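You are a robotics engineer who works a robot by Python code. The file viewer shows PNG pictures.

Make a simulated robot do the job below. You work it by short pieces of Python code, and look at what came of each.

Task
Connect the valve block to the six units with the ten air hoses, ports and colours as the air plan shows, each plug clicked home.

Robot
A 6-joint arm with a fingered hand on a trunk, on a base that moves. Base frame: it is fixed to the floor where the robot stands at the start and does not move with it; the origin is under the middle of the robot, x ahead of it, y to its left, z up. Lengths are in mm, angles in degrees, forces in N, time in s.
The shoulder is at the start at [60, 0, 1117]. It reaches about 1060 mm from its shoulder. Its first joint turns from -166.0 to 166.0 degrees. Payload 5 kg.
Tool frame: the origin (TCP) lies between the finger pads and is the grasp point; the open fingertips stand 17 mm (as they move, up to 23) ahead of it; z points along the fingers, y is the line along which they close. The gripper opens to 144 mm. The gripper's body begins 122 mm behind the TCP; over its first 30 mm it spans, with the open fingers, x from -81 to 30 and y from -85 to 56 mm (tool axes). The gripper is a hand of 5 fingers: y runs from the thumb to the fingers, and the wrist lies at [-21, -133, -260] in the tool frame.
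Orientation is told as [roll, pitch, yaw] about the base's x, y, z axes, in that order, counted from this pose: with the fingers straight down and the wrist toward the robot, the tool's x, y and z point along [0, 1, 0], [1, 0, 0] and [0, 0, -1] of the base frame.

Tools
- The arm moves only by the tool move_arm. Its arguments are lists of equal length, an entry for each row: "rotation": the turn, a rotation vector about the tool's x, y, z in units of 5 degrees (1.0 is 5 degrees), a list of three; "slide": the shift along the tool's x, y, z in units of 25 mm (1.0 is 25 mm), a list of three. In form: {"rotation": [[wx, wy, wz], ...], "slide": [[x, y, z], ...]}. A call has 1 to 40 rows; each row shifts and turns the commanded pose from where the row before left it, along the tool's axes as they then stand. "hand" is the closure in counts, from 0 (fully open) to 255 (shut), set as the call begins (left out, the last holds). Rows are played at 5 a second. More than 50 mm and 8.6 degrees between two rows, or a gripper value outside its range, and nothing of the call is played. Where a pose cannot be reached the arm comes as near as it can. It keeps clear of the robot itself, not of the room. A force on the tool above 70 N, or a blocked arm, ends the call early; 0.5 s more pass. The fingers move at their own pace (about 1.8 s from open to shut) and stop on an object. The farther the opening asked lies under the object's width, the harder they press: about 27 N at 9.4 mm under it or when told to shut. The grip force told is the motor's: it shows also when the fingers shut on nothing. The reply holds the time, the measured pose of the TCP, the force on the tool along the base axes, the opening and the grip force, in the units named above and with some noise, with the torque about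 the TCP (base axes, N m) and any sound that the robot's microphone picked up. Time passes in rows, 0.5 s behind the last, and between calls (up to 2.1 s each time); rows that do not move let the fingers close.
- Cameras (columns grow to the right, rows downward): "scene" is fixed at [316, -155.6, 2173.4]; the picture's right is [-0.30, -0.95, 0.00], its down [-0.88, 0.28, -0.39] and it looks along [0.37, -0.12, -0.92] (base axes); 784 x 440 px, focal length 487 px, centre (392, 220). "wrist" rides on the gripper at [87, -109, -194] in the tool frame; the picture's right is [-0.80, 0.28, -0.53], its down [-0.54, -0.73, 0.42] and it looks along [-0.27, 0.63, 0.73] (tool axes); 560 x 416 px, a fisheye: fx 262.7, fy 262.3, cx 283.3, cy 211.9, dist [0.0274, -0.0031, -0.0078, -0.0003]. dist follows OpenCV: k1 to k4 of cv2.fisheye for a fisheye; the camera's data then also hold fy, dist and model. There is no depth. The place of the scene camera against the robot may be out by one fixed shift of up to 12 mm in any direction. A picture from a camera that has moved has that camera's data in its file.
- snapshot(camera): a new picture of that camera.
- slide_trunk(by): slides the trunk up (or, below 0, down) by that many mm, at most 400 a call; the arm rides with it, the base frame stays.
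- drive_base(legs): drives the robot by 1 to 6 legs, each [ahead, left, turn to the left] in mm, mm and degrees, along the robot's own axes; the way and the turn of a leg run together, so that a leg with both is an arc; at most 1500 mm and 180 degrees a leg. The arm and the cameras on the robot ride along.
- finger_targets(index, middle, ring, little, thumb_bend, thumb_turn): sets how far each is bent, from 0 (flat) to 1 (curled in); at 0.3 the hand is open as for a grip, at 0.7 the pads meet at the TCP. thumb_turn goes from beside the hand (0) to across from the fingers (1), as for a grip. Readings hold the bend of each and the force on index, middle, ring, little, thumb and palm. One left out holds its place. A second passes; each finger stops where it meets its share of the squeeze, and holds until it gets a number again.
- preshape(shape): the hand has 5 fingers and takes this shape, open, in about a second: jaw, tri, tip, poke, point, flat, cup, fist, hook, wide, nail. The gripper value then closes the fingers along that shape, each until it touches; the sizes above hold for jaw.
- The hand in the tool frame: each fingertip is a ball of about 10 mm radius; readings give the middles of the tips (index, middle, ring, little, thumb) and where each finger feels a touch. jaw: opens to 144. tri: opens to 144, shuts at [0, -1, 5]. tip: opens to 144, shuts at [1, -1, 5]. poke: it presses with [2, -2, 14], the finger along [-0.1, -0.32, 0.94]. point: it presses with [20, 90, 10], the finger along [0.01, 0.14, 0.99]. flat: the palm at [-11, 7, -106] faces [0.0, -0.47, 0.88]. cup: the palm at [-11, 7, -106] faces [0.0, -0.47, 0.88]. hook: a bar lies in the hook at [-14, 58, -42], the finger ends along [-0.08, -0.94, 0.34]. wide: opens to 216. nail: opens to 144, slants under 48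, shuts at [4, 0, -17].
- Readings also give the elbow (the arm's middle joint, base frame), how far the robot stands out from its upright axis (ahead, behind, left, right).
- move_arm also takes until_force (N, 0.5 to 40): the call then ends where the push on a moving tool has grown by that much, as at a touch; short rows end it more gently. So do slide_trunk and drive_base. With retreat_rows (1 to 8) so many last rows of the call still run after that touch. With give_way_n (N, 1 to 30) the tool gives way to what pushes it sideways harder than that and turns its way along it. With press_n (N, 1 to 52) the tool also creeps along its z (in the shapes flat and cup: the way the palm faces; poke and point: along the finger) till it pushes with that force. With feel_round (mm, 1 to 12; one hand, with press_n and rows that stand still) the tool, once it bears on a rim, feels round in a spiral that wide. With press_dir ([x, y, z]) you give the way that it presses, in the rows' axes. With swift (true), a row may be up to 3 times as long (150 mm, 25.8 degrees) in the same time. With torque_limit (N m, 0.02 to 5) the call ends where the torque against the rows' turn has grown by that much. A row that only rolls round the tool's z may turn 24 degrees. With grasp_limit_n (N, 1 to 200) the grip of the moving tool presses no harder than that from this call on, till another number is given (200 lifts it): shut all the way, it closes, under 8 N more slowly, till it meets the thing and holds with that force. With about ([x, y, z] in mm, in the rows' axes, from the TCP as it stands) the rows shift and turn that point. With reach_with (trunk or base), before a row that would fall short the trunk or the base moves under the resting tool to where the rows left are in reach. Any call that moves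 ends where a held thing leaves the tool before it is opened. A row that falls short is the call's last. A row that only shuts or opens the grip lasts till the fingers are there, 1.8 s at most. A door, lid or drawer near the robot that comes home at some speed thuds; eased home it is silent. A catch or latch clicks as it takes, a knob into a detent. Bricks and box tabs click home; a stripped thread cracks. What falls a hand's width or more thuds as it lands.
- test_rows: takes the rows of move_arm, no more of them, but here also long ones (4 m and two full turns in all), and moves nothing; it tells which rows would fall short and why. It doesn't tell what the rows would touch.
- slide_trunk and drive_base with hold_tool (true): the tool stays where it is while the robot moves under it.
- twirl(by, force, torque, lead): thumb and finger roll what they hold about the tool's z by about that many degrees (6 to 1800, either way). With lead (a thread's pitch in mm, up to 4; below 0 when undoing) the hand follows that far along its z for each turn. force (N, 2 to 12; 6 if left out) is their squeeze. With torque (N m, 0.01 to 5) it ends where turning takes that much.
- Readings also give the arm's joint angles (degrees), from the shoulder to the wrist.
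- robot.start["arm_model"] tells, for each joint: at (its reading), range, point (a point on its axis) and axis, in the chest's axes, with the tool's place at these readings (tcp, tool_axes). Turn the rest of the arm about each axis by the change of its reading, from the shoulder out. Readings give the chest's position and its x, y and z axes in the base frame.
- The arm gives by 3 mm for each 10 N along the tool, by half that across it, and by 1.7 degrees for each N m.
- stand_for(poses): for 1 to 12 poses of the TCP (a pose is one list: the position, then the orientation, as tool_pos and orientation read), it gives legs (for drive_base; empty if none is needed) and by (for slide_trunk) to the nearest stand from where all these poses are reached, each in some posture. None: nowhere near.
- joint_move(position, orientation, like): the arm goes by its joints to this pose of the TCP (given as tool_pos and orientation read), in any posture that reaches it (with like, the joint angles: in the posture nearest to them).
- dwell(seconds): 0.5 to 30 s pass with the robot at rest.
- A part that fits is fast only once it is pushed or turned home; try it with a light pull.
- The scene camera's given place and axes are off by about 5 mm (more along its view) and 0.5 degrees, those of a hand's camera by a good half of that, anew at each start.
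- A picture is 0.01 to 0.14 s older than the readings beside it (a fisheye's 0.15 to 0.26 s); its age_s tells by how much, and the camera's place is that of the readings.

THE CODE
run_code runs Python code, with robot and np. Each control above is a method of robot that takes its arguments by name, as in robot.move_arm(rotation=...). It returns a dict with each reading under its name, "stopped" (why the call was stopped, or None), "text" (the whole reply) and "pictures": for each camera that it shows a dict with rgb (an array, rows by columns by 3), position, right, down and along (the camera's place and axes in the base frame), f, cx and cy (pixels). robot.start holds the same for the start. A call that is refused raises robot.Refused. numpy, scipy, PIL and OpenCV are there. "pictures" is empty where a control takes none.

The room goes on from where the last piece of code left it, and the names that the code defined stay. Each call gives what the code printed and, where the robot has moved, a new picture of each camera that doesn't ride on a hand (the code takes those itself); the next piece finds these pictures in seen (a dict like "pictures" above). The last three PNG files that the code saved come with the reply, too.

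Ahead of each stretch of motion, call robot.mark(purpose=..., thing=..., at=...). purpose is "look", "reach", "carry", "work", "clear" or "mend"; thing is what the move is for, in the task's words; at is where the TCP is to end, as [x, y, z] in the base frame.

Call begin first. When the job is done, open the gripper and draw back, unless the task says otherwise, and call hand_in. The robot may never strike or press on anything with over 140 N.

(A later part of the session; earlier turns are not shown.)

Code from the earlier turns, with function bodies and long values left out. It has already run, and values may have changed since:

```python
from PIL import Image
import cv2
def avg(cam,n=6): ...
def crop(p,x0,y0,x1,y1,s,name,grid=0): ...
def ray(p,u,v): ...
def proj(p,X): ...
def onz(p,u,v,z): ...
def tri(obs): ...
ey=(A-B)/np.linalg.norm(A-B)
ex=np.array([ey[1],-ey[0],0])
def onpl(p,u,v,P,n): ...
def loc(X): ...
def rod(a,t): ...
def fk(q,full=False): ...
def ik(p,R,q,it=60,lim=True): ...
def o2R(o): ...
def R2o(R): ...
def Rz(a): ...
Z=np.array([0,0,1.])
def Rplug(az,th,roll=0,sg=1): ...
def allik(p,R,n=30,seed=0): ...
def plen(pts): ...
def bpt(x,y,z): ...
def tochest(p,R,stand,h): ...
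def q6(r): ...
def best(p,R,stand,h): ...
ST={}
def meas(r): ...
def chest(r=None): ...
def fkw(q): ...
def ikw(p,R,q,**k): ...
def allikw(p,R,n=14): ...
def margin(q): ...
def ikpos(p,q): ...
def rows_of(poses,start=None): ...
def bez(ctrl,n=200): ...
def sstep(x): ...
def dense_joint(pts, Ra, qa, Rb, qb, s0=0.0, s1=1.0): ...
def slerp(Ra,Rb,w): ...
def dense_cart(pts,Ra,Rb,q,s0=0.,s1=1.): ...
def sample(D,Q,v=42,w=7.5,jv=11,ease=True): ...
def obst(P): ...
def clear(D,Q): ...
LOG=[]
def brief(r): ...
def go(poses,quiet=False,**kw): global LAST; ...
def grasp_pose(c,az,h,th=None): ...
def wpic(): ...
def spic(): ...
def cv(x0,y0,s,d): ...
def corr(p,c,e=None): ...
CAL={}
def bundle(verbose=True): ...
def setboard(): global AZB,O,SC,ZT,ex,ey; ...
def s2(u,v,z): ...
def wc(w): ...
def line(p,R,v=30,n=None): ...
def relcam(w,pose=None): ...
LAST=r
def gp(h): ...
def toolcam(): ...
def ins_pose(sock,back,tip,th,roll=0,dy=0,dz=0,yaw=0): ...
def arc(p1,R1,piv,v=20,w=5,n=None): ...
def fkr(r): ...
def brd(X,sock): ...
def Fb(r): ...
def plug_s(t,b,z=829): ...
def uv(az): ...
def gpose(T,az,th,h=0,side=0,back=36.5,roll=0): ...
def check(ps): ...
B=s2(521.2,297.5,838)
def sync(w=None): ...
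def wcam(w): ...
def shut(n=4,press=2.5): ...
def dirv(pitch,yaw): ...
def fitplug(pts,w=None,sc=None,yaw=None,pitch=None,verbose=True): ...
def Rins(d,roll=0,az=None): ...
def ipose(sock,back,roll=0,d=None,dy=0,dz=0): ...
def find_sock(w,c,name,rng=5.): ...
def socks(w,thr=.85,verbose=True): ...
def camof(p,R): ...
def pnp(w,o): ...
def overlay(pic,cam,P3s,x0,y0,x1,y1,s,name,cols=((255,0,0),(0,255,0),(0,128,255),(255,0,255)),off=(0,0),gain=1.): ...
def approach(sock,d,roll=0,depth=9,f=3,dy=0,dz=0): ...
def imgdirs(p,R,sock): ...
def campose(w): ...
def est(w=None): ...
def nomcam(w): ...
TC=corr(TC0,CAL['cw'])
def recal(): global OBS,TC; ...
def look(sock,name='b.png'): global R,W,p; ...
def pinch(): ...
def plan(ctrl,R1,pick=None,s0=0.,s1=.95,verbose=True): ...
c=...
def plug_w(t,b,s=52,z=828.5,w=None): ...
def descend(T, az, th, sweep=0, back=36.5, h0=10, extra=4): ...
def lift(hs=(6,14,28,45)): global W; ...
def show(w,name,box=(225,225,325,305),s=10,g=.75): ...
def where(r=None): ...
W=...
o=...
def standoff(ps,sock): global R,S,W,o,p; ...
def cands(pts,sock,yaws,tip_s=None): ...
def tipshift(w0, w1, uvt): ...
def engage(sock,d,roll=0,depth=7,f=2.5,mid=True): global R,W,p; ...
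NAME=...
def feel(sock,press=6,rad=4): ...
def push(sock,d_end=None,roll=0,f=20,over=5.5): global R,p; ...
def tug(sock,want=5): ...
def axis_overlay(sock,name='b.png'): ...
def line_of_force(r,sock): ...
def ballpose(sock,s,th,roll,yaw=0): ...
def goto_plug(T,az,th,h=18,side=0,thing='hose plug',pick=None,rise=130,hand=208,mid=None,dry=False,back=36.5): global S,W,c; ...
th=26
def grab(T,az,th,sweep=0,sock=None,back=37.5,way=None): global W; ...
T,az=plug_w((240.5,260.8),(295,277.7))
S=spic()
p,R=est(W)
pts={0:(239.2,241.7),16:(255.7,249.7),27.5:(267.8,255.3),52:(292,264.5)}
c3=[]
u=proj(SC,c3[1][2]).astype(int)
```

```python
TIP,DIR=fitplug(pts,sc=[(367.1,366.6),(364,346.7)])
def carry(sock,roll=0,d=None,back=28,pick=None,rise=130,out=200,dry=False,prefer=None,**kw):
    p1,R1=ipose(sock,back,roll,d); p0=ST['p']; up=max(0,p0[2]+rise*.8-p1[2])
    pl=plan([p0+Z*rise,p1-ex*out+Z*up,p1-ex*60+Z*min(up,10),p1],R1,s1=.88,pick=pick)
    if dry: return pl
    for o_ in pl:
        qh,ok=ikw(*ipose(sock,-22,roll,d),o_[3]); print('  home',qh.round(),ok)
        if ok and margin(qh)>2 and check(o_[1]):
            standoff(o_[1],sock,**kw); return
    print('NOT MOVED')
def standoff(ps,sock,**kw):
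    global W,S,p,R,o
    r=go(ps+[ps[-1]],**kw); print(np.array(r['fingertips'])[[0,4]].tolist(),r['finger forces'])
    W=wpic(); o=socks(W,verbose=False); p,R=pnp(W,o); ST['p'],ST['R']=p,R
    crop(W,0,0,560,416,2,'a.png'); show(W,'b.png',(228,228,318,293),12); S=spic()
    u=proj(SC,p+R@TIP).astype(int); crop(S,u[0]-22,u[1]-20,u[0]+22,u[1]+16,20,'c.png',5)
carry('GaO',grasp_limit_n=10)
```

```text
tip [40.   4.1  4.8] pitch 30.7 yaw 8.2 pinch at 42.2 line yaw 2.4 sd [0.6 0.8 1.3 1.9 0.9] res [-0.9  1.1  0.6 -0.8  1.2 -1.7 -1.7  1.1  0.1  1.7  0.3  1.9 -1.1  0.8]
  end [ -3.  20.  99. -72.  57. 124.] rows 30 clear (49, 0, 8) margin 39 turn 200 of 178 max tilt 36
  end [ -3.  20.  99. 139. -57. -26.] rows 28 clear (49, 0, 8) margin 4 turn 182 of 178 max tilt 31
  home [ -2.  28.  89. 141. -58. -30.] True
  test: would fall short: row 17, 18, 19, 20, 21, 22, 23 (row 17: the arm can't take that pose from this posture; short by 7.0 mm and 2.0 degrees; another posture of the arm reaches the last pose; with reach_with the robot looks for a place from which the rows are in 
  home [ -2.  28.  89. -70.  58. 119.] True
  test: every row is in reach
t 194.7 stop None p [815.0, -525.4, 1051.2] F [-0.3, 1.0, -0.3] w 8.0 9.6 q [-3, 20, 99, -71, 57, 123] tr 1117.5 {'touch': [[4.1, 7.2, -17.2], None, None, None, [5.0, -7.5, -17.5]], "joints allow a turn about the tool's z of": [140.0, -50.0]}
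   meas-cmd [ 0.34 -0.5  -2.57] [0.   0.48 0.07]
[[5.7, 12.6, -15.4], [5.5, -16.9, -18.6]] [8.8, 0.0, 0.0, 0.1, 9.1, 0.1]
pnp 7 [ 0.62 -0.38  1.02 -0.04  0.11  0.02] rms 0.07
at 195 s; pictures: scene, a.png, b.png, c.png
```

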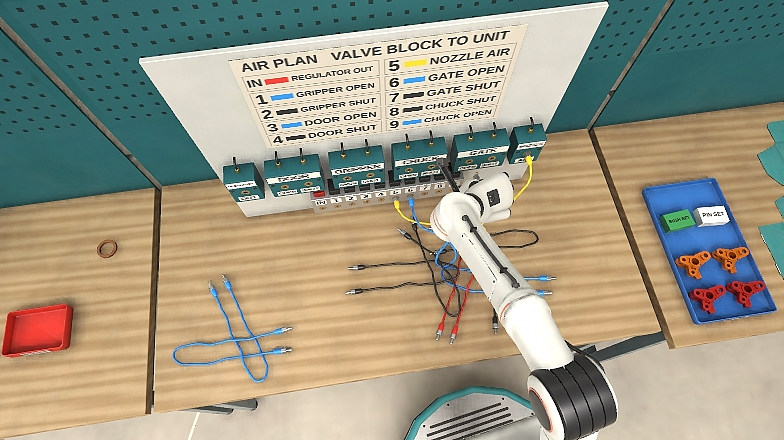

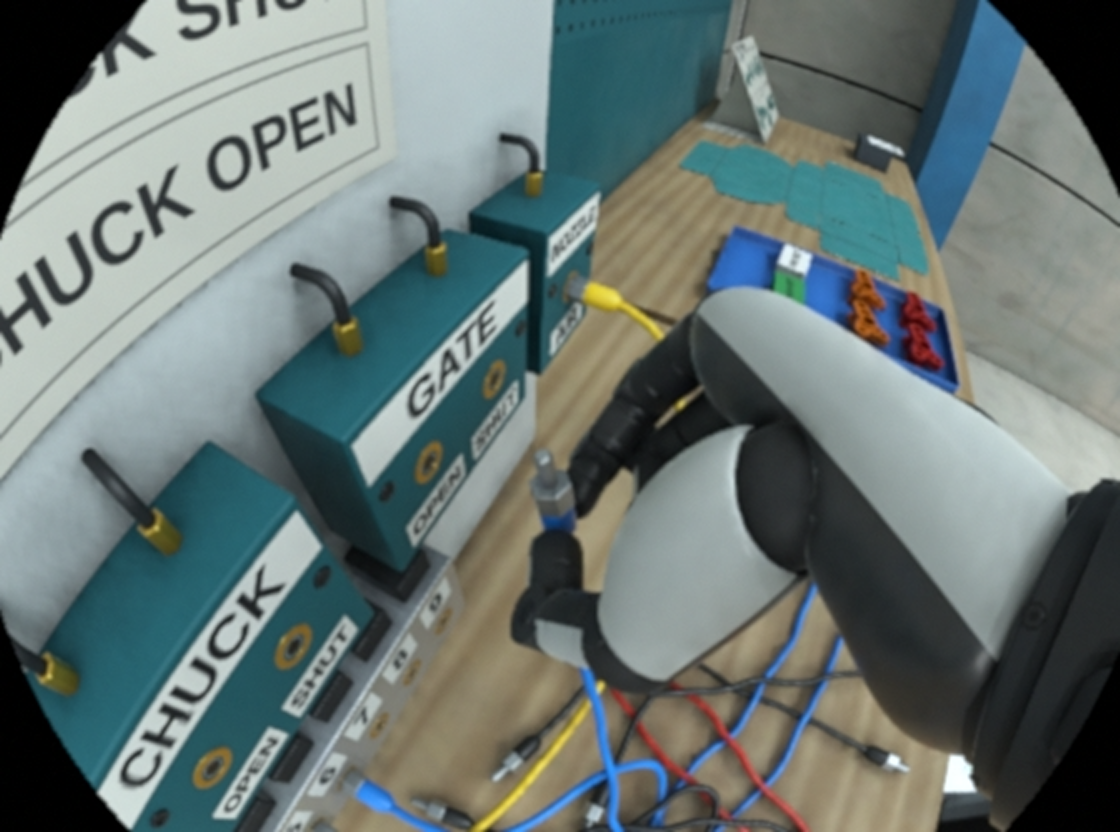

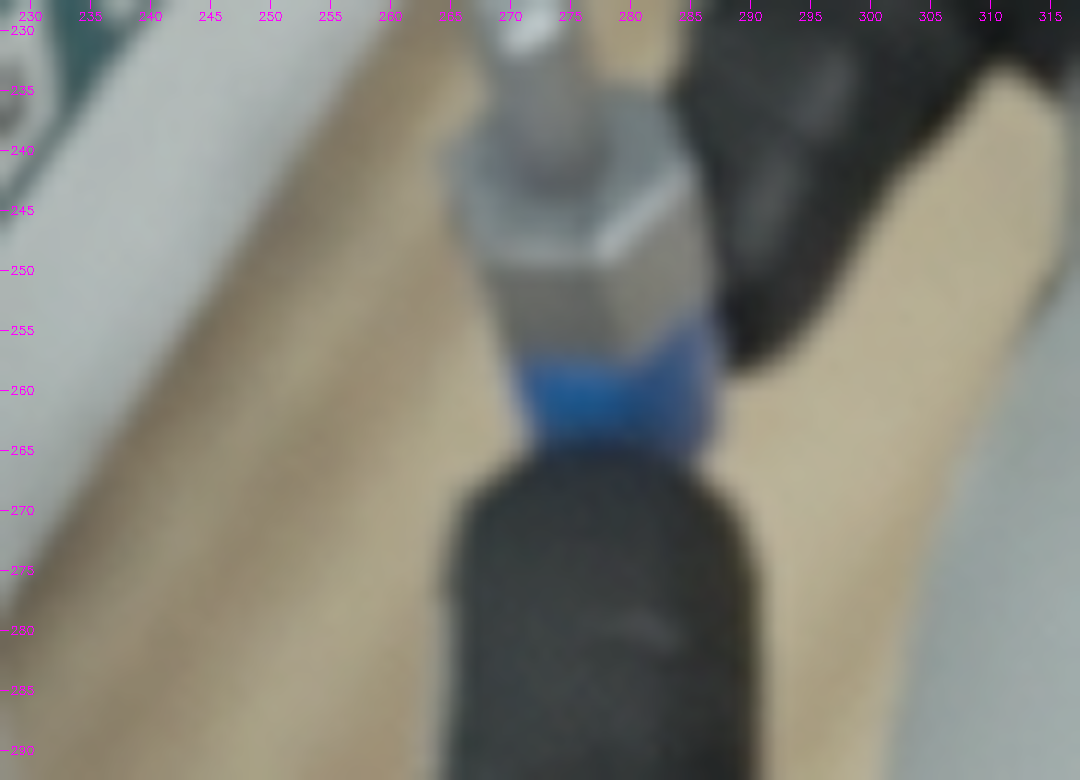

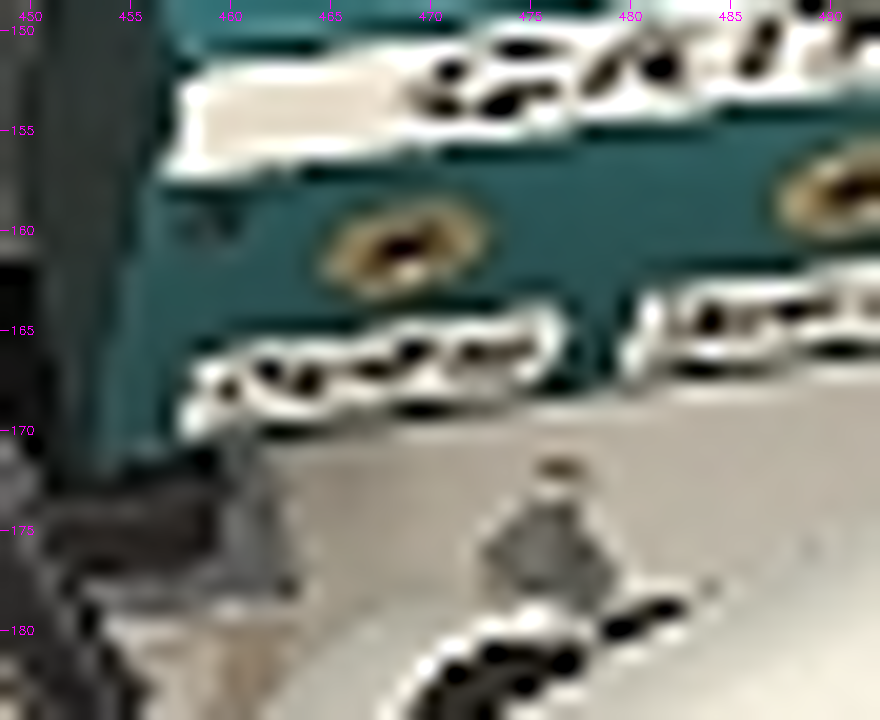

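```python
crop(S,335,190,545,350,7,'a.png',10); show(W,'b.png',(160,290,470,416),5,.9)
T_,D_=fitplug({0:(271.3,229.3),16:(274,241),27.5:(277.5,253)},yaw=(3,5),pitch=(-45,15))
```

```text
tip [ 34.    0.3 -43.2] pitch -45.1 yaw 3.6 pinch at 38.7 line yaw -0.4 sd [0.5 1.2 1.4 1.1 1.7] res [ 1.3  1.  -3.1 -1.1  1.8 -1.1 -0.4 -0.1 -2.5  2.4 -2.3  0.1 -0. ]
at 195 s; pictures: a.png, b.png
```

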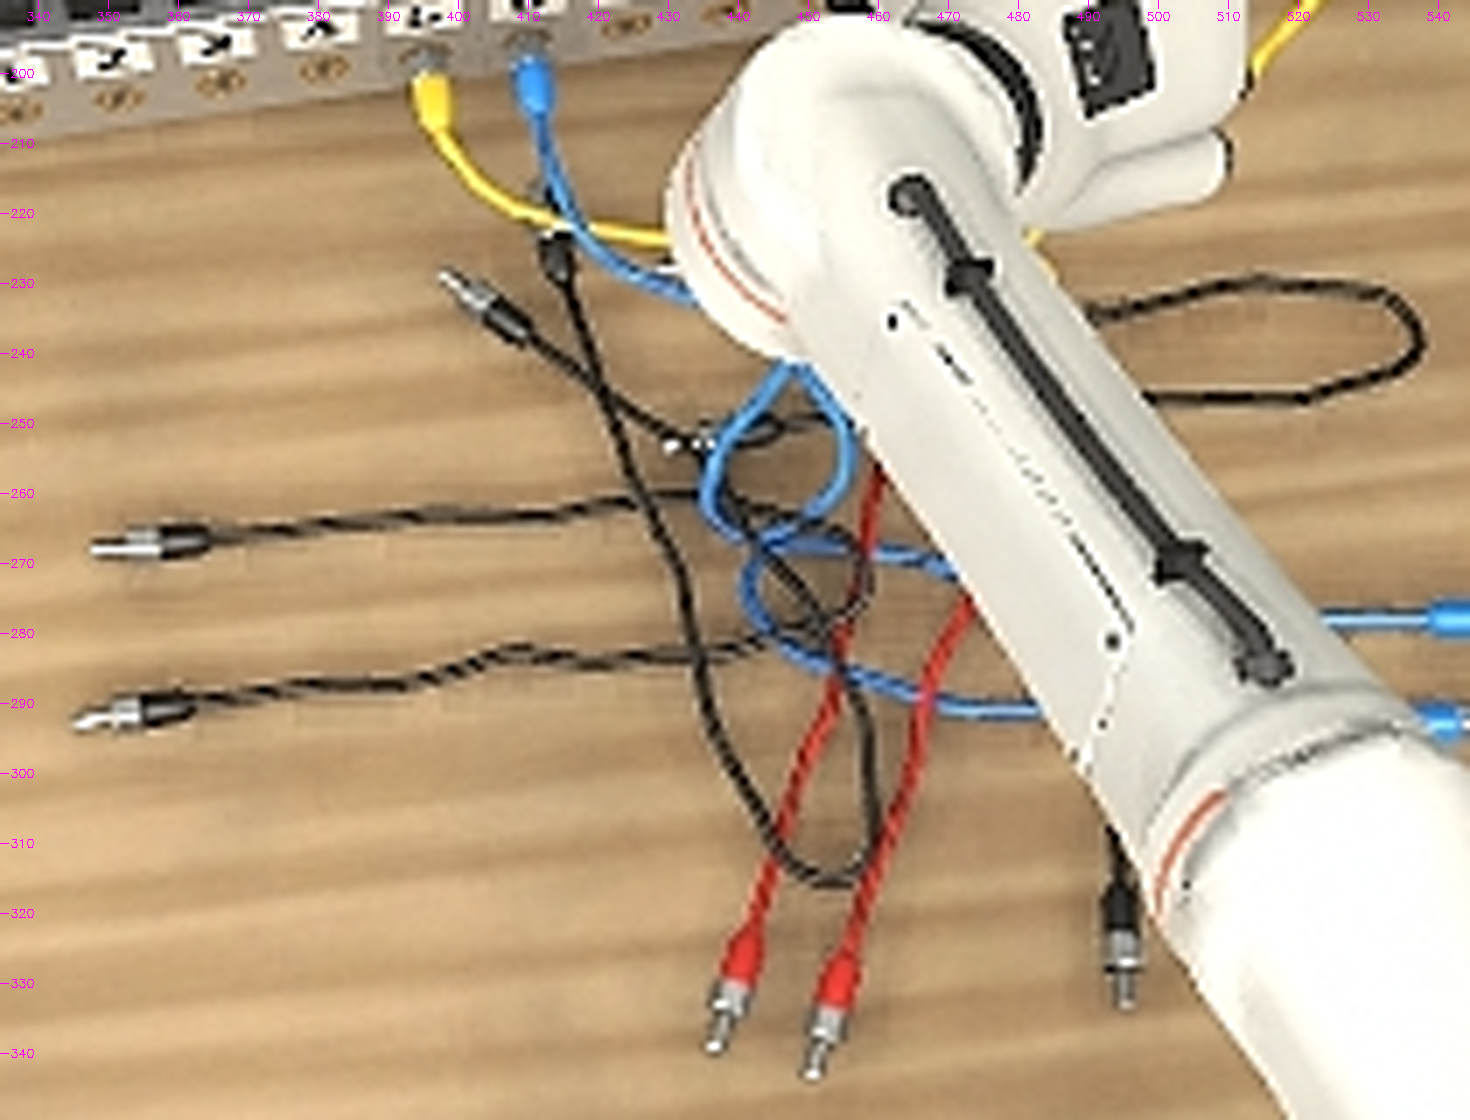

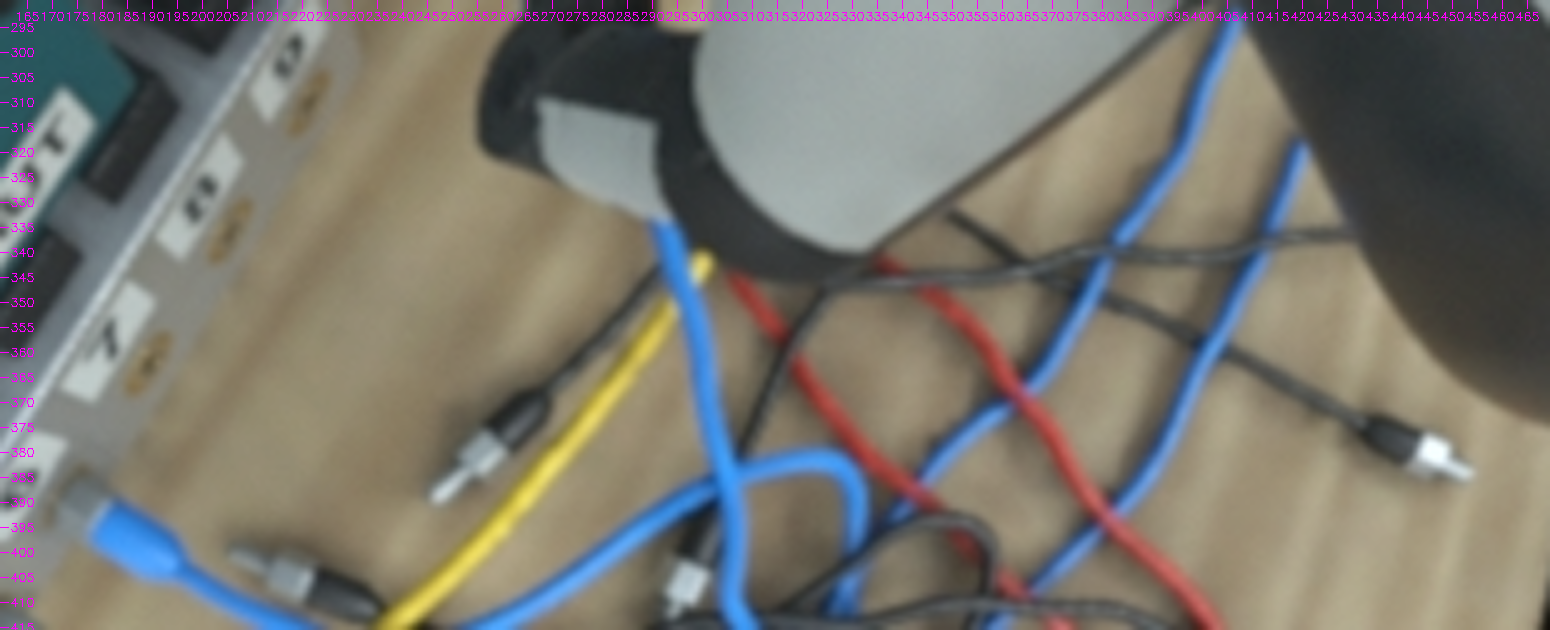

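```python
import inspect, time
S=spic(); W=wpic()
crop(S,180,100,620,400,3,'a.png',20)
show(W,'b.png',(0,0,560,416),2)
show(W,'c.png',(225,205,345,305),9)
print(LAST['text'])
```

```text
clock: 194.7
tool_pos: [815.0, -525.4, 1051.2]
orientation: [30.2, 0.0, -90.3]
force: [-0.3, 1.0, -0.3]
wrist_torque: [-0.01, -0.01, 0.02]
grip_width: 8.0
gripper_force: 9.6
shape: nail
bend: [0.74, 1.0, 1.0, 1.0, 0.52, 1.0]
finger forces: [8.8, 0.0, 0.0, 0.1, 9.1, 0.1]
fingertips: [[5.7, 12.6, -15.4], [-11.4, -2.7, -83.9], [-34.8, -6.2, -92.9], [-53.3, -7.8, -100.4], [5.5, -16.9, -18.6]]
touch: [[4.1, 7.2, -17.2], -, -, -, [5.0, -7.5, -17.5]]
joint angles: [-2.8, 20.5, 0.0, 98.9, -71.0, 56.7, 122.6]
elbow: [286.7, -411.7, 1434.9]
joints allow a turn about the tool's z of: [140.0, -50.0]
trunk travel left (down, up): [-526.0, 64.0]
robot x, y, heading: [72.3, -417.4, -0.3]
stands out: [760.0, 319.0, 319.0, 319.0]
chest position: [69.3, -414.6, 1117.5]
chest axes: [[1.0, -0.0043, -0.0012], [0.0043, 1.0, -0.0004], [0.0012, 0.0004, 1.0]]
at 195 s; pictures: a.png, b.png, c.png
```

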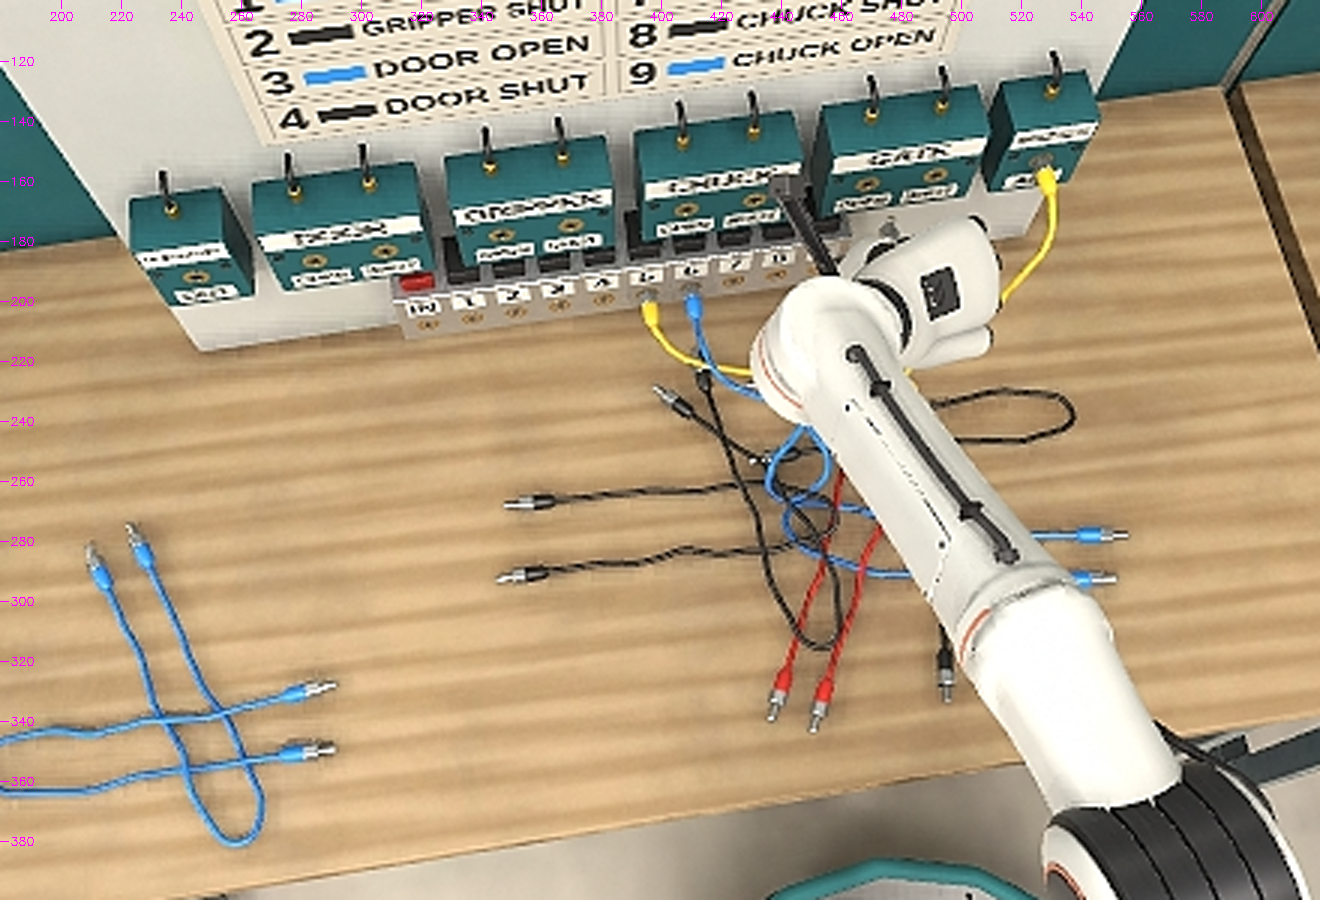

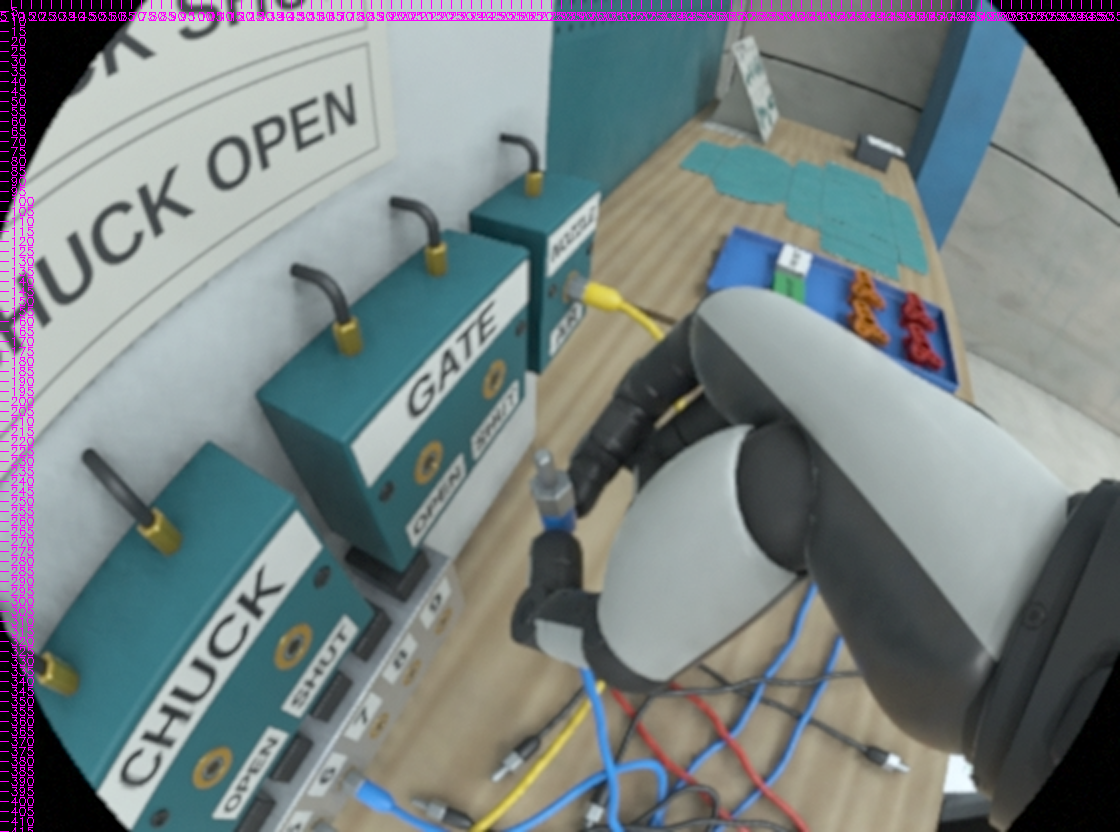

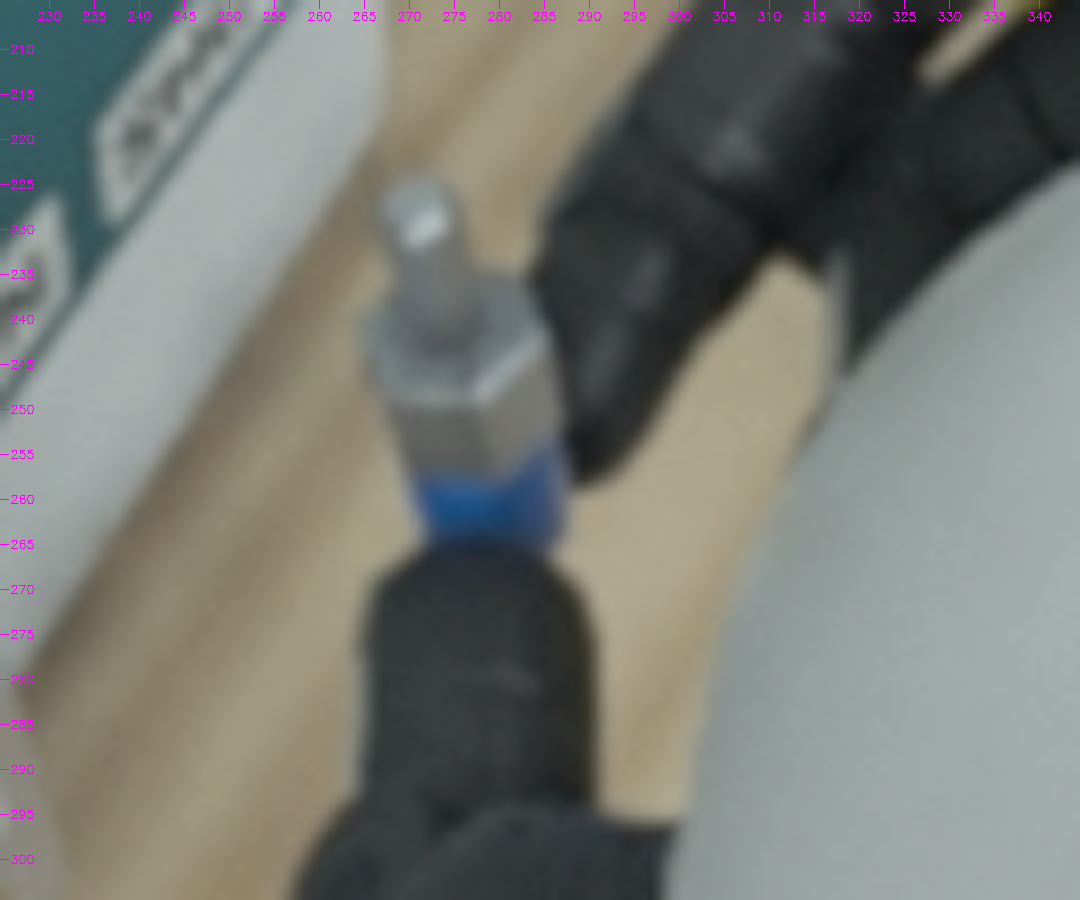

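```python
def hh(r):
    p,R=meas(r); p2,R2=fkr(r); th=np.degrees(np.arcsin(R[2,0])); t=np.radians(th)
    return round(th,1), round((p[2]*2+p2[2])/3-(821+5.2*np.sin(t)-7.4*np.cos(t)),1)
for i,r in enumerate(LOG):
    p,R=meas(r)
    if p[2]<900:
        t=r.get('touch'); 
        print(i,r['clock'],p.round(),hh(r),'w',r['grip_width'],'gf',r['gripper_force'],'F',r['force'],np.array(r['fingertips'])[[0,4]].tolist(),[t[0],t[4]] if t else None)
```

```text
, 1.3] [[3.2, 23.4, -16.9], [2.8, -24.3, -18.3]] None
13 26.9 [ 416. -756.  818.] (np.float64(34.8), np.float64(-0.4)) w 25.7 gf 0.0 F [0.3, 0.4, 2.4] [[3.5, 24.0, -14.1], [2.8, -24.3, -18.3]] None
14 29.2 [ 416. -757.  818.] (np.float64(34.8), np.float64(0.0)) w 6.2 gf 26.7 F [-0.3, -0.2, 3.4] [[5.1, 10.9, -15.6], [4.1, -18.3, -17.3]] [[5.9, 4.8, -9.3], [5.9, -11.0, -8.1]]
15 30.7 [ 417. -755.  882.] (np.float64(34.8), np.float64(64.3)) w 5.4 gf 11.7 F [0.1, 1.0, 0.2] [[5.3, 10.5, -14.9], [4.1, -18.3, -17.3]] [[2.7, 4.4, -7.8], [2.1, -10.8, -7.3]]
21 54.1 [ 528. -590.  884.] (np.float64(10.0), np.float64(69.3)) w 27.7 gf 0.1 F [-0.5, -0.3, 1.0] [[3.3, 23.7, -16.0], [3.5, -25.9, -17.8]] None
22 55.9 [ 524. -610.  817.] (np.float64(12.0), np.float64(2.3)) w 27.8 gf 0.0 F [1.0, 0.6, 1.0] [[3.3, 23.7, -16.0], [3.5, -25.9, -17.8]] None
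23 57.5 [ 524. -610.  815.] (np.float64(12.0), np.float64(0.6)) w 26.7 gf 0.0 F [0.6, 1.2, 1.4] [[2.5, 23.1, -15.8], [3.5, -25.9, -17.8]] None
24 59.8 [ 524. -610.  815.] (np.float64(12.0), np.float64(0.4)) w 8.0 gf 27.0 F [0.5, 0.4, 3.2] [[11.9, 9.8, -17.8], [-0.1, -18.2, -17.5]] [[9.3, 4.4, -19.0], [2.1, -10.0, -16.1]]
25 62.0 [ 522. -609.  857.] (np.float64(11.9), np.float64(43.2)) w 7.0 gf 27.0 F [0.0, -0.2, -0.3] [[12.5, 9.4, -18.0], [-1.2, -17.0, -16.7]] [[9.3, 3.5, -19.1], [2.4, -10.3, -16.5]]
26 66.5 [ 522. -609.  857.] (np.float64(12.0), np.float64(43.1)) w 5.4 gf 8.5 F [-0.8, 1.0, -0.2] [[4.8, 11.1, -15.2], [1.9, -19.4, -15.5]] [[4.5, 4.6, -16.8], [1.2, -10.9, -14.7]]
27 73.6 [ 838. -330.  895.] (np.float64(29.2), np.float64(78.8)) w 6.7 gf 8.2 F [-0.2, -0.1, -0.4] [[5.4, 12.0, -15.7], [0.5, -18.7, -16.9]] [[3.7, 4.9, -17.1], [2.4, -9.2, -15.7]]
28 77.6 [ 869. -344.  895.] (np.float64(30.8), np.float64(78.7)) w 6.8 gf 8.3 F [-1.0, -0.7, 0.1] [[4.6, 12.2, -14.5], [0.5, -18.7, -16.9]] [[2.9, 5.4, -16.0], [2.7, -10.8, -16.1]]
29 80.6 [ 876. -342.  896.] (np.float64(30.8), np.float64(79.0)) w 7.0 gf 7.8 F [-1.1, 0.8, -0.3] [[4.6, 12.2, -14.5], [1.2, -18.4, -16.9]] [[2.4, 4.2, -16.2], [3.1, -10.2, -16.1]]
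30 85.7 [ 878. -343.  896.] (np.float64(30.8), np.float64(78.9)) w 6.3 gf 8.0 F [0.6, -0.4, 0.0] [[5.0, 12.3, -16.2], [1.5, -16.0, -18.0]] [[2.3, 3.8, -17.2], [3.0, -11.0, -17.0]]
31 87.9 [ 868. -342.  896.] (np.float64(30.8), np.float64(79.1)) w 6.3 gf 7.7 F [0.0, -0.2, 0.1] [[5.0, 12.3, -16.2], [1.5, -16.0, -18.0]] [[3.6, 3.8, -16.5], [2.9, -10.5, -17.7]]
32 92.7 [ 880. -346.  895.] (np.float64(30.8), np.float64(78.4)) w 6.2 gf 7.9 F [-1.4, 1.0, -0.1] [[5.0, 12.3, -16.2], [1.5, -16.0, -18.0]] [[3.1, 5.4, -17.0], [3.0, -12.1, -16.6]]
33 94.1 [ 881. -342.  897.] (np.float64(30.8), np.float64(79.8)) w 6.2 gf 8.3 F [-2.6, -1.8, -0.2] [[5.0, 12.3, -16.2], [1.5, -16.0, -18.0]] [[3.9, 4.6, -16.5], [3.9, -10.4, -16.1]]
34 96.3 [ 898. -342.  898.] (np.float64(30.7), np.float64(81.3)) w 5.7 gf 7.4 F [-7.8, -1.7, -2.1] [[5.7, 11.5, -15.0], [0.9, -14.7, -18.0]] [[4.7, 5.5, -17.3], [4.3, -8.5, -13.0]]
36 98.9 [ 885. -339.  898.] (np.float64(30.8), np.float64(81.5)) w 8.5 gf 26.5 F [-2.8, 1.4, -0.6] [[8.4, 14.4, -15.5], [3.8, -14.6, -16.8]] [[6.8, 6.2, -17.5], [7.0, -7.8, -14.0]]
37 100.5 [ 895. -340.  898.] (np.float64(30.9), np.float64(81.3)) w 9.4 gf 26.5 F [-12.1, 1.2, 1.4] [[8.6, 14.6, -17.1], [1.4, -14.1, -17.4]] [[6.9, 8.1, -16.6], [3.8, -7.5, -16.2]]
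38 101.2 [ 894. -340.  898.] (np.float64(30.9), np.float64(81.4)) w 8.1 gf 27.0 F [8.3, -1.1, -0.7] [[7.7, 13.7, -16.2], [1.8, -14.7, -18.1]] [[7.0, 7.5, -15.3], [4.8, -6.8, -16.8]]
39 110.0 [ 559. -174.  833.] (np.float64(35.2), np.float64(15.3)) w 27.0 gf 0.1 F [-0.3, -0.3, -0.2] [[2.7, 23.0, -16.5], [2.9, -25.6, -17.1]] None
40 111.8 [ 565. -187.  824.] (np.float64(34.3), np.float64(6.8)) w 27.0 gf 0.0 F [0.5, -0.5, 2.5] [[2.7, 23.0, -16.5], [2.9, -25.6, -17.1]] None
41 112.9 [ 566. -188.  825.] (np.float64(32.4), np.float64(7.3)) w 27.3 gf 0.1 F [0.7, 0.0, 0.6] [[2.7, 23.0, -16.5], [2.9, -25.6, -17.1]] None
42 113.9 [ 570. -203.  819.] (np.float64(26.3), np.float64(2.9)) w 27.3 gf 0.1 F [-0.5, 0.7, 1.0] [[2.7, 23.0, -16.5], [2.9, -25.6, -17.1]] [[-0.7, 15.1, -12.7], None]
43 115.6 [ 571. -205.  816.] (np.float64(26.2), np.float64(-0.8)) w 26.5 gf 0.1 F [-0.4, 1.2, 2.0] [[2.7, 23.0, -16.5], [2.9, -25.6, -17.1]] None
44 117.6 [ 572. -205.  816.] (np.float64(26.3), np.float64(-0.3)) w 6.6 gf 27.0 F [-1.4, 1.5, 4.8] [[5.1, 11.2, -16.0], [4.0, -17.0, -17.8]] [[2.4, 5.0, -12.0], [6.6, -9.9, -10.8]]
45 119.0 [ 568. -204.  861.] (np.float64(26.2), np.float64(44.4)) w 6.3 gf 27.1 F [0.0, -0.2, -1.1] [[5.1, 11.2, -16.0], [4.0, -17.0, -17.8]] [[2.6, 4.8, -11.0], [5.2, -10.6, -10.7]]
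47 127.2 [ 857. -383.  899.] (np.float64(20.7), np.float64(84.0)) w 3.3 gf 26.8 F [-8.9, -2.1, 0.5] [[3.8, 12.8, -14.7], [0.8, -15.3, -18.5]] [[0.8, 6.8, -8.7], [3.3, -8.4, -9.9]]
48 128.6 [ 858. -381.  900.] (np.float64(20.8), np.float64(84.2)) w 2.9 gf 27.5 F [-7.7, -0.4, 2.1] [[3.8, 12.8, -14.7], [-1.3, -15.7, -18.3]] [[0.9, 5.4, -9.7], [1.7, -7.7, -9.6]]
49 130.7 [ 853. -373.  898.] (np.float64(21.1), np.float64(82.7)) w 2.9 gf 26.6 F [0.1, 0.1, 0.3] [[4.2, 12.3, -15.0], [0.8, -14.5, -18.0]] [[2.1, 5.4, -9.7], [0.0, -7.9, -9.6]]
54 158.0 [ 873. -377.  899.] (np.float64(25.7), np.float64(81.8)) w 13.3 gf 0.2 F [-0.7, -0.9, 0.8] [[4.8, 17.9, -15.0], [1.7, -20.3, -18.3]] [None, [0.8, -36.9, -10.8]]
55 159.9 [ 873. -377.  899.] (np.float64(25.7), np.float64(82.3)) w 8.3 gf 10.0 F [-1.4, 0.0, 0.6] [[3.9, 12.7, -14.6], [2.4, -17.6, -18.4]] [[5.9, 6.4, -18.2], [4.0, -9.9, -20.2]]
56 161.8 [ 876. -376.  895.] (np.float64(25.9), np.float64(78.7)) w 7.6 gf 26.9 F [-6.1, 1.3, -1.1] [[5.1, 11.6, -16.1], [0.4, -13.9, -19.4]] [[6.5, 6.7, -18.4], [3.1, -10.6, -22.0]]
57 162.5 [ 876. -374.  895.] (np.float64(25.7), np.float64(79.1)) w 7.3 gf 26.6 F [-3.6, -4.4, 0.6] [[5.1, 11.6, -16.1], [2.0, -14.4, -21.1]] [[7.5, 6.7, -19.1], [3.7, -12.5, -21.7]]
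58 164.5 [ 879. -374.  895.] (np.float64(25.9), np.float64(78.5)) w 6.6 gf 27.3 F [-10.1, -0.6, 0.2] [[5.1, 11.6, -16.1], [0.7, -11.4, -21.6]] [[5.6, 7.1, -18.6], [1.4, -15.0, -22.3]]
59 166.9 [ 879. -372.  900.] (np.float64(26.3), np.float64(83.2)) w 12.3 gf 0.0 F [0.7, -0.4, 0.1] [[3.9, 15.3, -16.0], [2.8, -18.7, -16.2]] [[5.6, 7.7, -18.1], [3.3, -9.3, -17.7]]
60 167.8 [ 878. -371.  898.] (np.float64(26.2), np.float64(81.4)) w 11.2 gf 27.1 F [-1.0, 0.2, -0.3] [[4.4, 14.5, -17.0], [2.5, -14.9, -19.5]] [[4.9, 6.9, -18.9], [4.4, -8.2, -19.7]]
61 169.8 [ 885. -372.  896.] (np.float64(26.4), np.float64(79.9)) w 11.9 gf 27.1 F [-18.3, 4.1, 1.1] [[5.1, 13.9, -17.7], [1.0, -15.8, -19.6]] [[5.0, 7.7, -18.4], [1.8, -9.6, -19.5]]
62 171.3 [ 889. -372.  898.] (np.float64(26.3), np.float64(81.1)) w 12.0 gf 27.0 F [-20.1, 2.0, -0.5] [[3.6, 15.3, -17.2], [1.0, -15.8, -19.6]] [[4.8, 9.6, -19.0], [1.1, -9.3, -20.7]]
63 171.9 [ 889. -372.  897.] (np.float64(26.4), np.float64(80.2)) w 11.2 gf 26.8 F [-2.5, -0.2, -0.6] [[3.6, 15.3, -17.2], [1.6, -14.9, -19.9]] [[4.9, 9.4, -18.6], [2.4, -7.3, -20.4]]
64 172.5 [ 888. -371.  898.] (np.float64(26.4), np.float64(82.0)) w 10.6 gf 27.2 F [3.5, -3.2, -0.3] [[4.1, 15.3, -16.0], [3.2, -14.4, -18.3]] [[5.8, 8.5, -17.5], [3.4, -7.9, -20.4]]
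65 181.1 [ 521. -135.  834.] (np.float64(26.0), np.float64(16.7)) w 27.7 gf 0.0 F [0.9, 0.0, -0.6] [[3.6, 23.9, -16.2], [3.4, -24.9, -18.6]] None
66 182.5 [ 525. -138.  821.] (np.float64(25.8), np.float64(4.3)) w 27.7 gf 0.1 F [-0.4, 0.4, 0.1] [[3.6, 23.9, -16.2], [3.4, -24.9, -18.6]] None
67 184.4 [ 523. -137.  815.] (np.float64(25.8), np.float64(-1.5)) w 27.6 gf 0.0 F [0.5, 0.1, 0.1] [[3.3, 23.5, -16.3], [3.4, -24.9, -18.6]] [[-3.4, 17.2, -7.1], None]
68 186.9 [ 524. -137.  814.] (np.float64(25.8), np.float64(-2.4)) w 7.8 gf 27.0 F [-1.8, -0.7, 5.7] [[16.9, 10.1, -17.2], [1.6, -16.5, -17.6]] [[15.7, 2.6, -11.9], [5.8, -11.4, -10.5]]
69 188.1 [ 524. -138.  858.] (np.float64(25.6), np.float64(41.1)) w 8.7 gf 12.3 F [-0.4, 1.1, 0.0] [[4.3, 13.9, -16.8], [5.6, -17.3, -19.1]] [[6.0, 7.4, -15.8], [4.6, -7.8, -17.8]]
at 195 s; pictures: none, as the robot has not moved
```

```python
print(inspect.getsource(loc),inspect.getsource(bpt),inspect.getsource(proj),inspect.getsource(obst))
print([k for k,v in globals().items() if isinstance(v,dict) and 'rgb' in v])
def top(pic,cam,name,xr=(-560,60),yr=(-650,650),s=1.1,z=825,g=.9,pts=None):
    xs=np.arange(xr[1],xr[0],-1/s); ys=np.arange(yr[1],yr[0],-1/s); Y,X=np.meshgrid(ys,xs)
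    P=CAL['P']['L5']-ey*(-21.1)+X[...,None]*ex+Y[...,None]*ey; P[...,2]=z
    u=projv(cam,P.reshape(-1,3)).reshape(*X.shape,2).astype(np.float32)
    im=cv2.remap(pic['rgb'],u[...,0],u[...,1],cv2.INTER_CUBIC); im=np.clip(255*(im/255.)**g,0,255).astype(np.uint8).copy()
    st=50 if s<3 else 10
    for y in range(int(np.ceil(yr[0]/st))*st,int(yr[1]),st):
        c=int((yr[1]-y)*s); cv2.line(im,(c,0),(c,8),(255,0,255),1); cv2.putText(im,str(y),(c-14,20),0,.35,(255,0,255),1)
    for x in range(int(np.ceil(xr[0]/st))*st,int(xr[1]),st):
        r_=int((xr[1]-x)*s); cv2.line(im,(0,r_),(8,r_),(255,0,255),1); cv2.putText(im,str(x),(10,r_+4),0,.35,(255,0,255),1)
    for q in (pts if pts is not None else []):
        b=B(q); cv2.circle(im,(int((yr[1]-b[1])*s),int((xr[1]-b[0])*s)),3,(0,255,0),1)
    Image.fromarray(im).save(name)
def projv(c,P):
    d=P-c['position']; x=d@c['right'];y=d@c['down'];z=d@c['along']
    if c.get('dist') is not None and len(c['dist'])==4 and c['f']<300:
        r=np.hypot(x,y); t=np.arctan2(r,z); k=c['dist']; td=t*(1+k[0]*t**2+k[1]*t**4+k[2]*t**6+k[3]*t**8)
        return np.c_[c['cx']+c['f']*td*x/r,c['cy']+c['fy']*td*y/r]
    return np.c_[c['cx']+c['f']*x/z,c['cy']+c['f']*y/z]
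O5=CAL['P']['L5']+ey*21.1
def B(P): d=np.asarray(P)-O5; return np.array([d@ex,d@ey,P[2]])
def WB(x,y,z): P=O5+ex*x+ey*y; P=P.copy(); P[2]=z; return P
print(projv(SC,np.array([ST['p']])),proj(SC,ST['p']),projv(TC,np.array([[30,0,-10.]])),proj(TC,np.array([30,0,-10.])), B(ST['p']),loc(ST['p']))
top(S,SC,'a.png'); top(W,wcam(W),'b.png')
```

```text
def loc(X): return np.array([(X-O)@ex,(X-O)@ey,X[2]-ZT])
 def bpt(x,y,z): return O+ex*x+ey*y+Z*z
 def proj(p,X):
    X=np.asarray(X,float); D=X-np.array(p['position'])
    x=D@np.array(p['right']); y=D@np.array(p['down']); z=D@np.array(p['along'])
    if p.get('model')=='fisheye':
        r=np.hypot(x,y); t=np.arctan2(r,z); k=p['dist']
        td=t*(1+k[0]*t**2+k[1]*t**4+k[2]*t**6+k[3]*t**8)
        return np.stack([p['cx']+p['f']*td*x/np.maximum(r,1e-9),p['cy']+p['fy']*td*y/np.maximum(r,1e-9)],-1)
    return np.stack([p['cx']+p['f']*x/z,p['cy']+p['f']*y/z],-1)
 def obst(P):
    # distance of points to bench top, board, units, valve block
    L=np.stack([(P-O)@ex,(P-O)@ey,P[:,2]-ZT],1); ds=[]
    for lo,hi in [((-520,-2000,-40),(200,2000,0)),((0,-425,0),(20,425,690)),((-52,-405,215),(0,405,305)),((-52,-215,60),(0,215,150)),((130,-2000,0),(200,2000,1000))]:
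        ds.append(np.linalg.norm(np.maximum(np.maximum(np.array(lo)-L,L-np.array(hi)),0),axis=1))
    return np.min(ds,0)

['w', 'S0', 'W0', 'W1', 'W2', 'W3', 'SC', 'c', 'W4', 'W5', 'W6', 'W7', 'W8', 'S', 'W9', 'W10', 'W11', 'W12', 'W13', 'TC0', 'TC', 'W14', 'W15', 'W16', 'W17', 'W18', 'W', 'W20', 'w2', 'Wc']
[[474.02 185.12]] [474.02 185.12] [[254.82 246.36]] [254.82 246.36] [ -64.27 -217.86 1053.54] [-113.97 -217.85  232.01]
at 195 s; pictures: a.png, b.png
```

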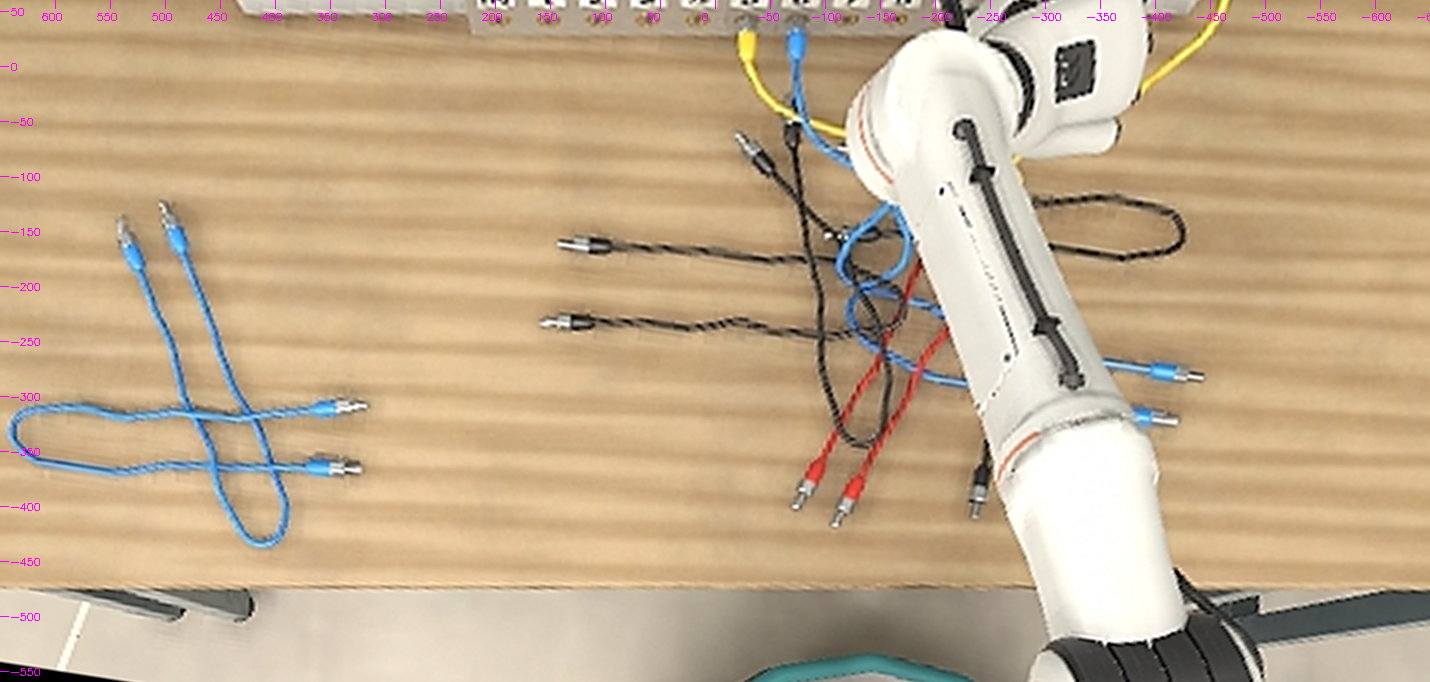

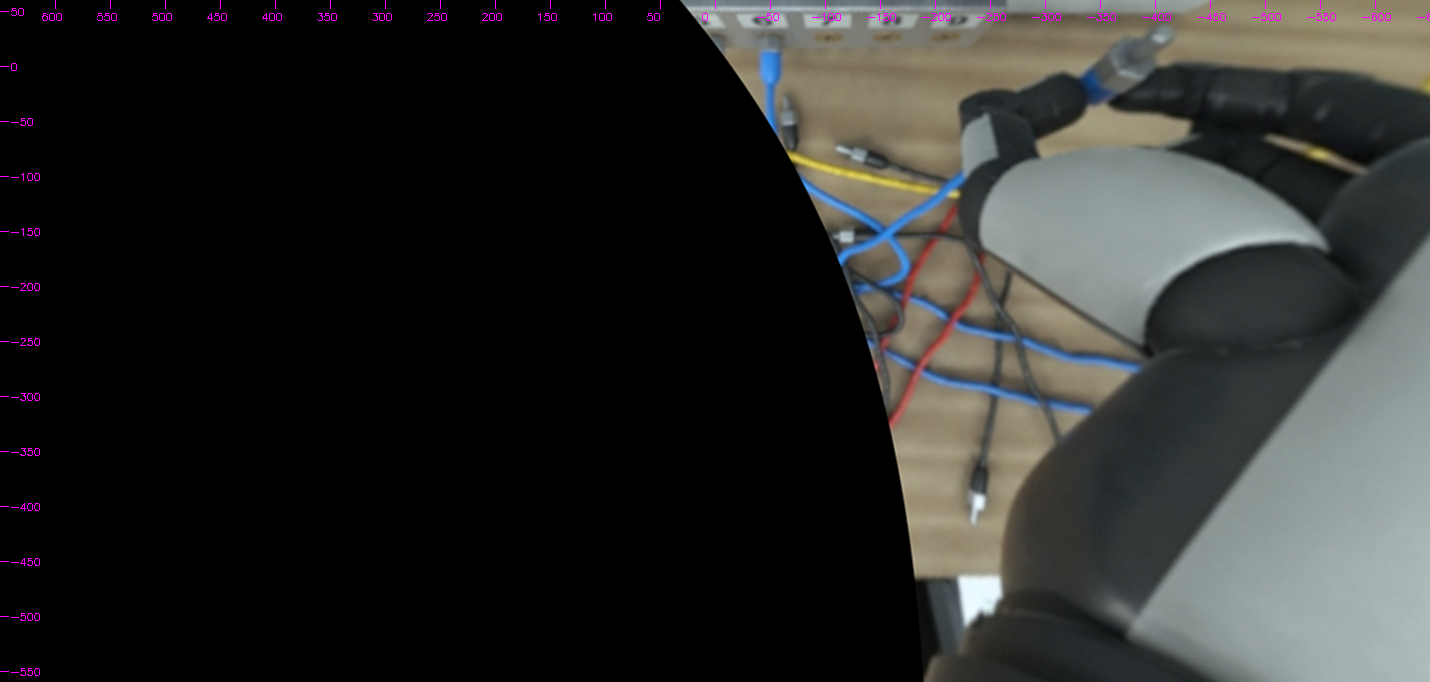

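```python
o=socks(W,verbose=False); p,R=pnp(W,o); c=camof(p,R)
show(W,'a.png',(120,110,290,310),6)
for px in [(173.5,220.5),(263.5,126),(200,285),(266,182),(210,272)]:
    d=ray(c,*px); d=d[1] if isinstance(d,tuple) else d
    t=((CAL['P']['GaO']-c['position'])@ex)/(d@ex); print(px,B(c['position']+t*d))
TIP,DIR=fitplug({0:(271.0,229.0),16:(275,242.5),27.5:(278.5,253)},w=W)
print(pinch(),B(p+R@pinch()),B(p+R@TIP),B(CAL['P']['GaO']))
```

```text
pnp 7 [ 0.61 -0.38  1.03 -0.02  0.12  0.02] rms 0.07
(173.5, 220.5) [  -0.29 -179.66 1126.2 ]
(263.5, 126) [  -0.29 -311.52 1126.98]
(200, 285) [  -0.29 -177.31 1025.28]
(266, 182) [  -0.29 -320.42 1043.11]
(210, 272) [  -0.29 -195.22 1023.15]
tip [ 33.6   1.2 -41.8] pitch -42.7 yaw 4.7 pinch at 37.5 line yaw -0.4 sd [0.5 1.2 1.4 1.3 1.9] res [ 0.5  0.6 -1.2 -0.8  0.8 -0.7 -0.6  0.2 -1.6  2.2 -1.4]
[  4.55  -0.15 -17.35] [ -69.01 -218.4  1070.85] [ -56.09 -217.93 1106.53] [  -0.29 -215.87 1070.  ]
at 195 s; pictures: a.png
```

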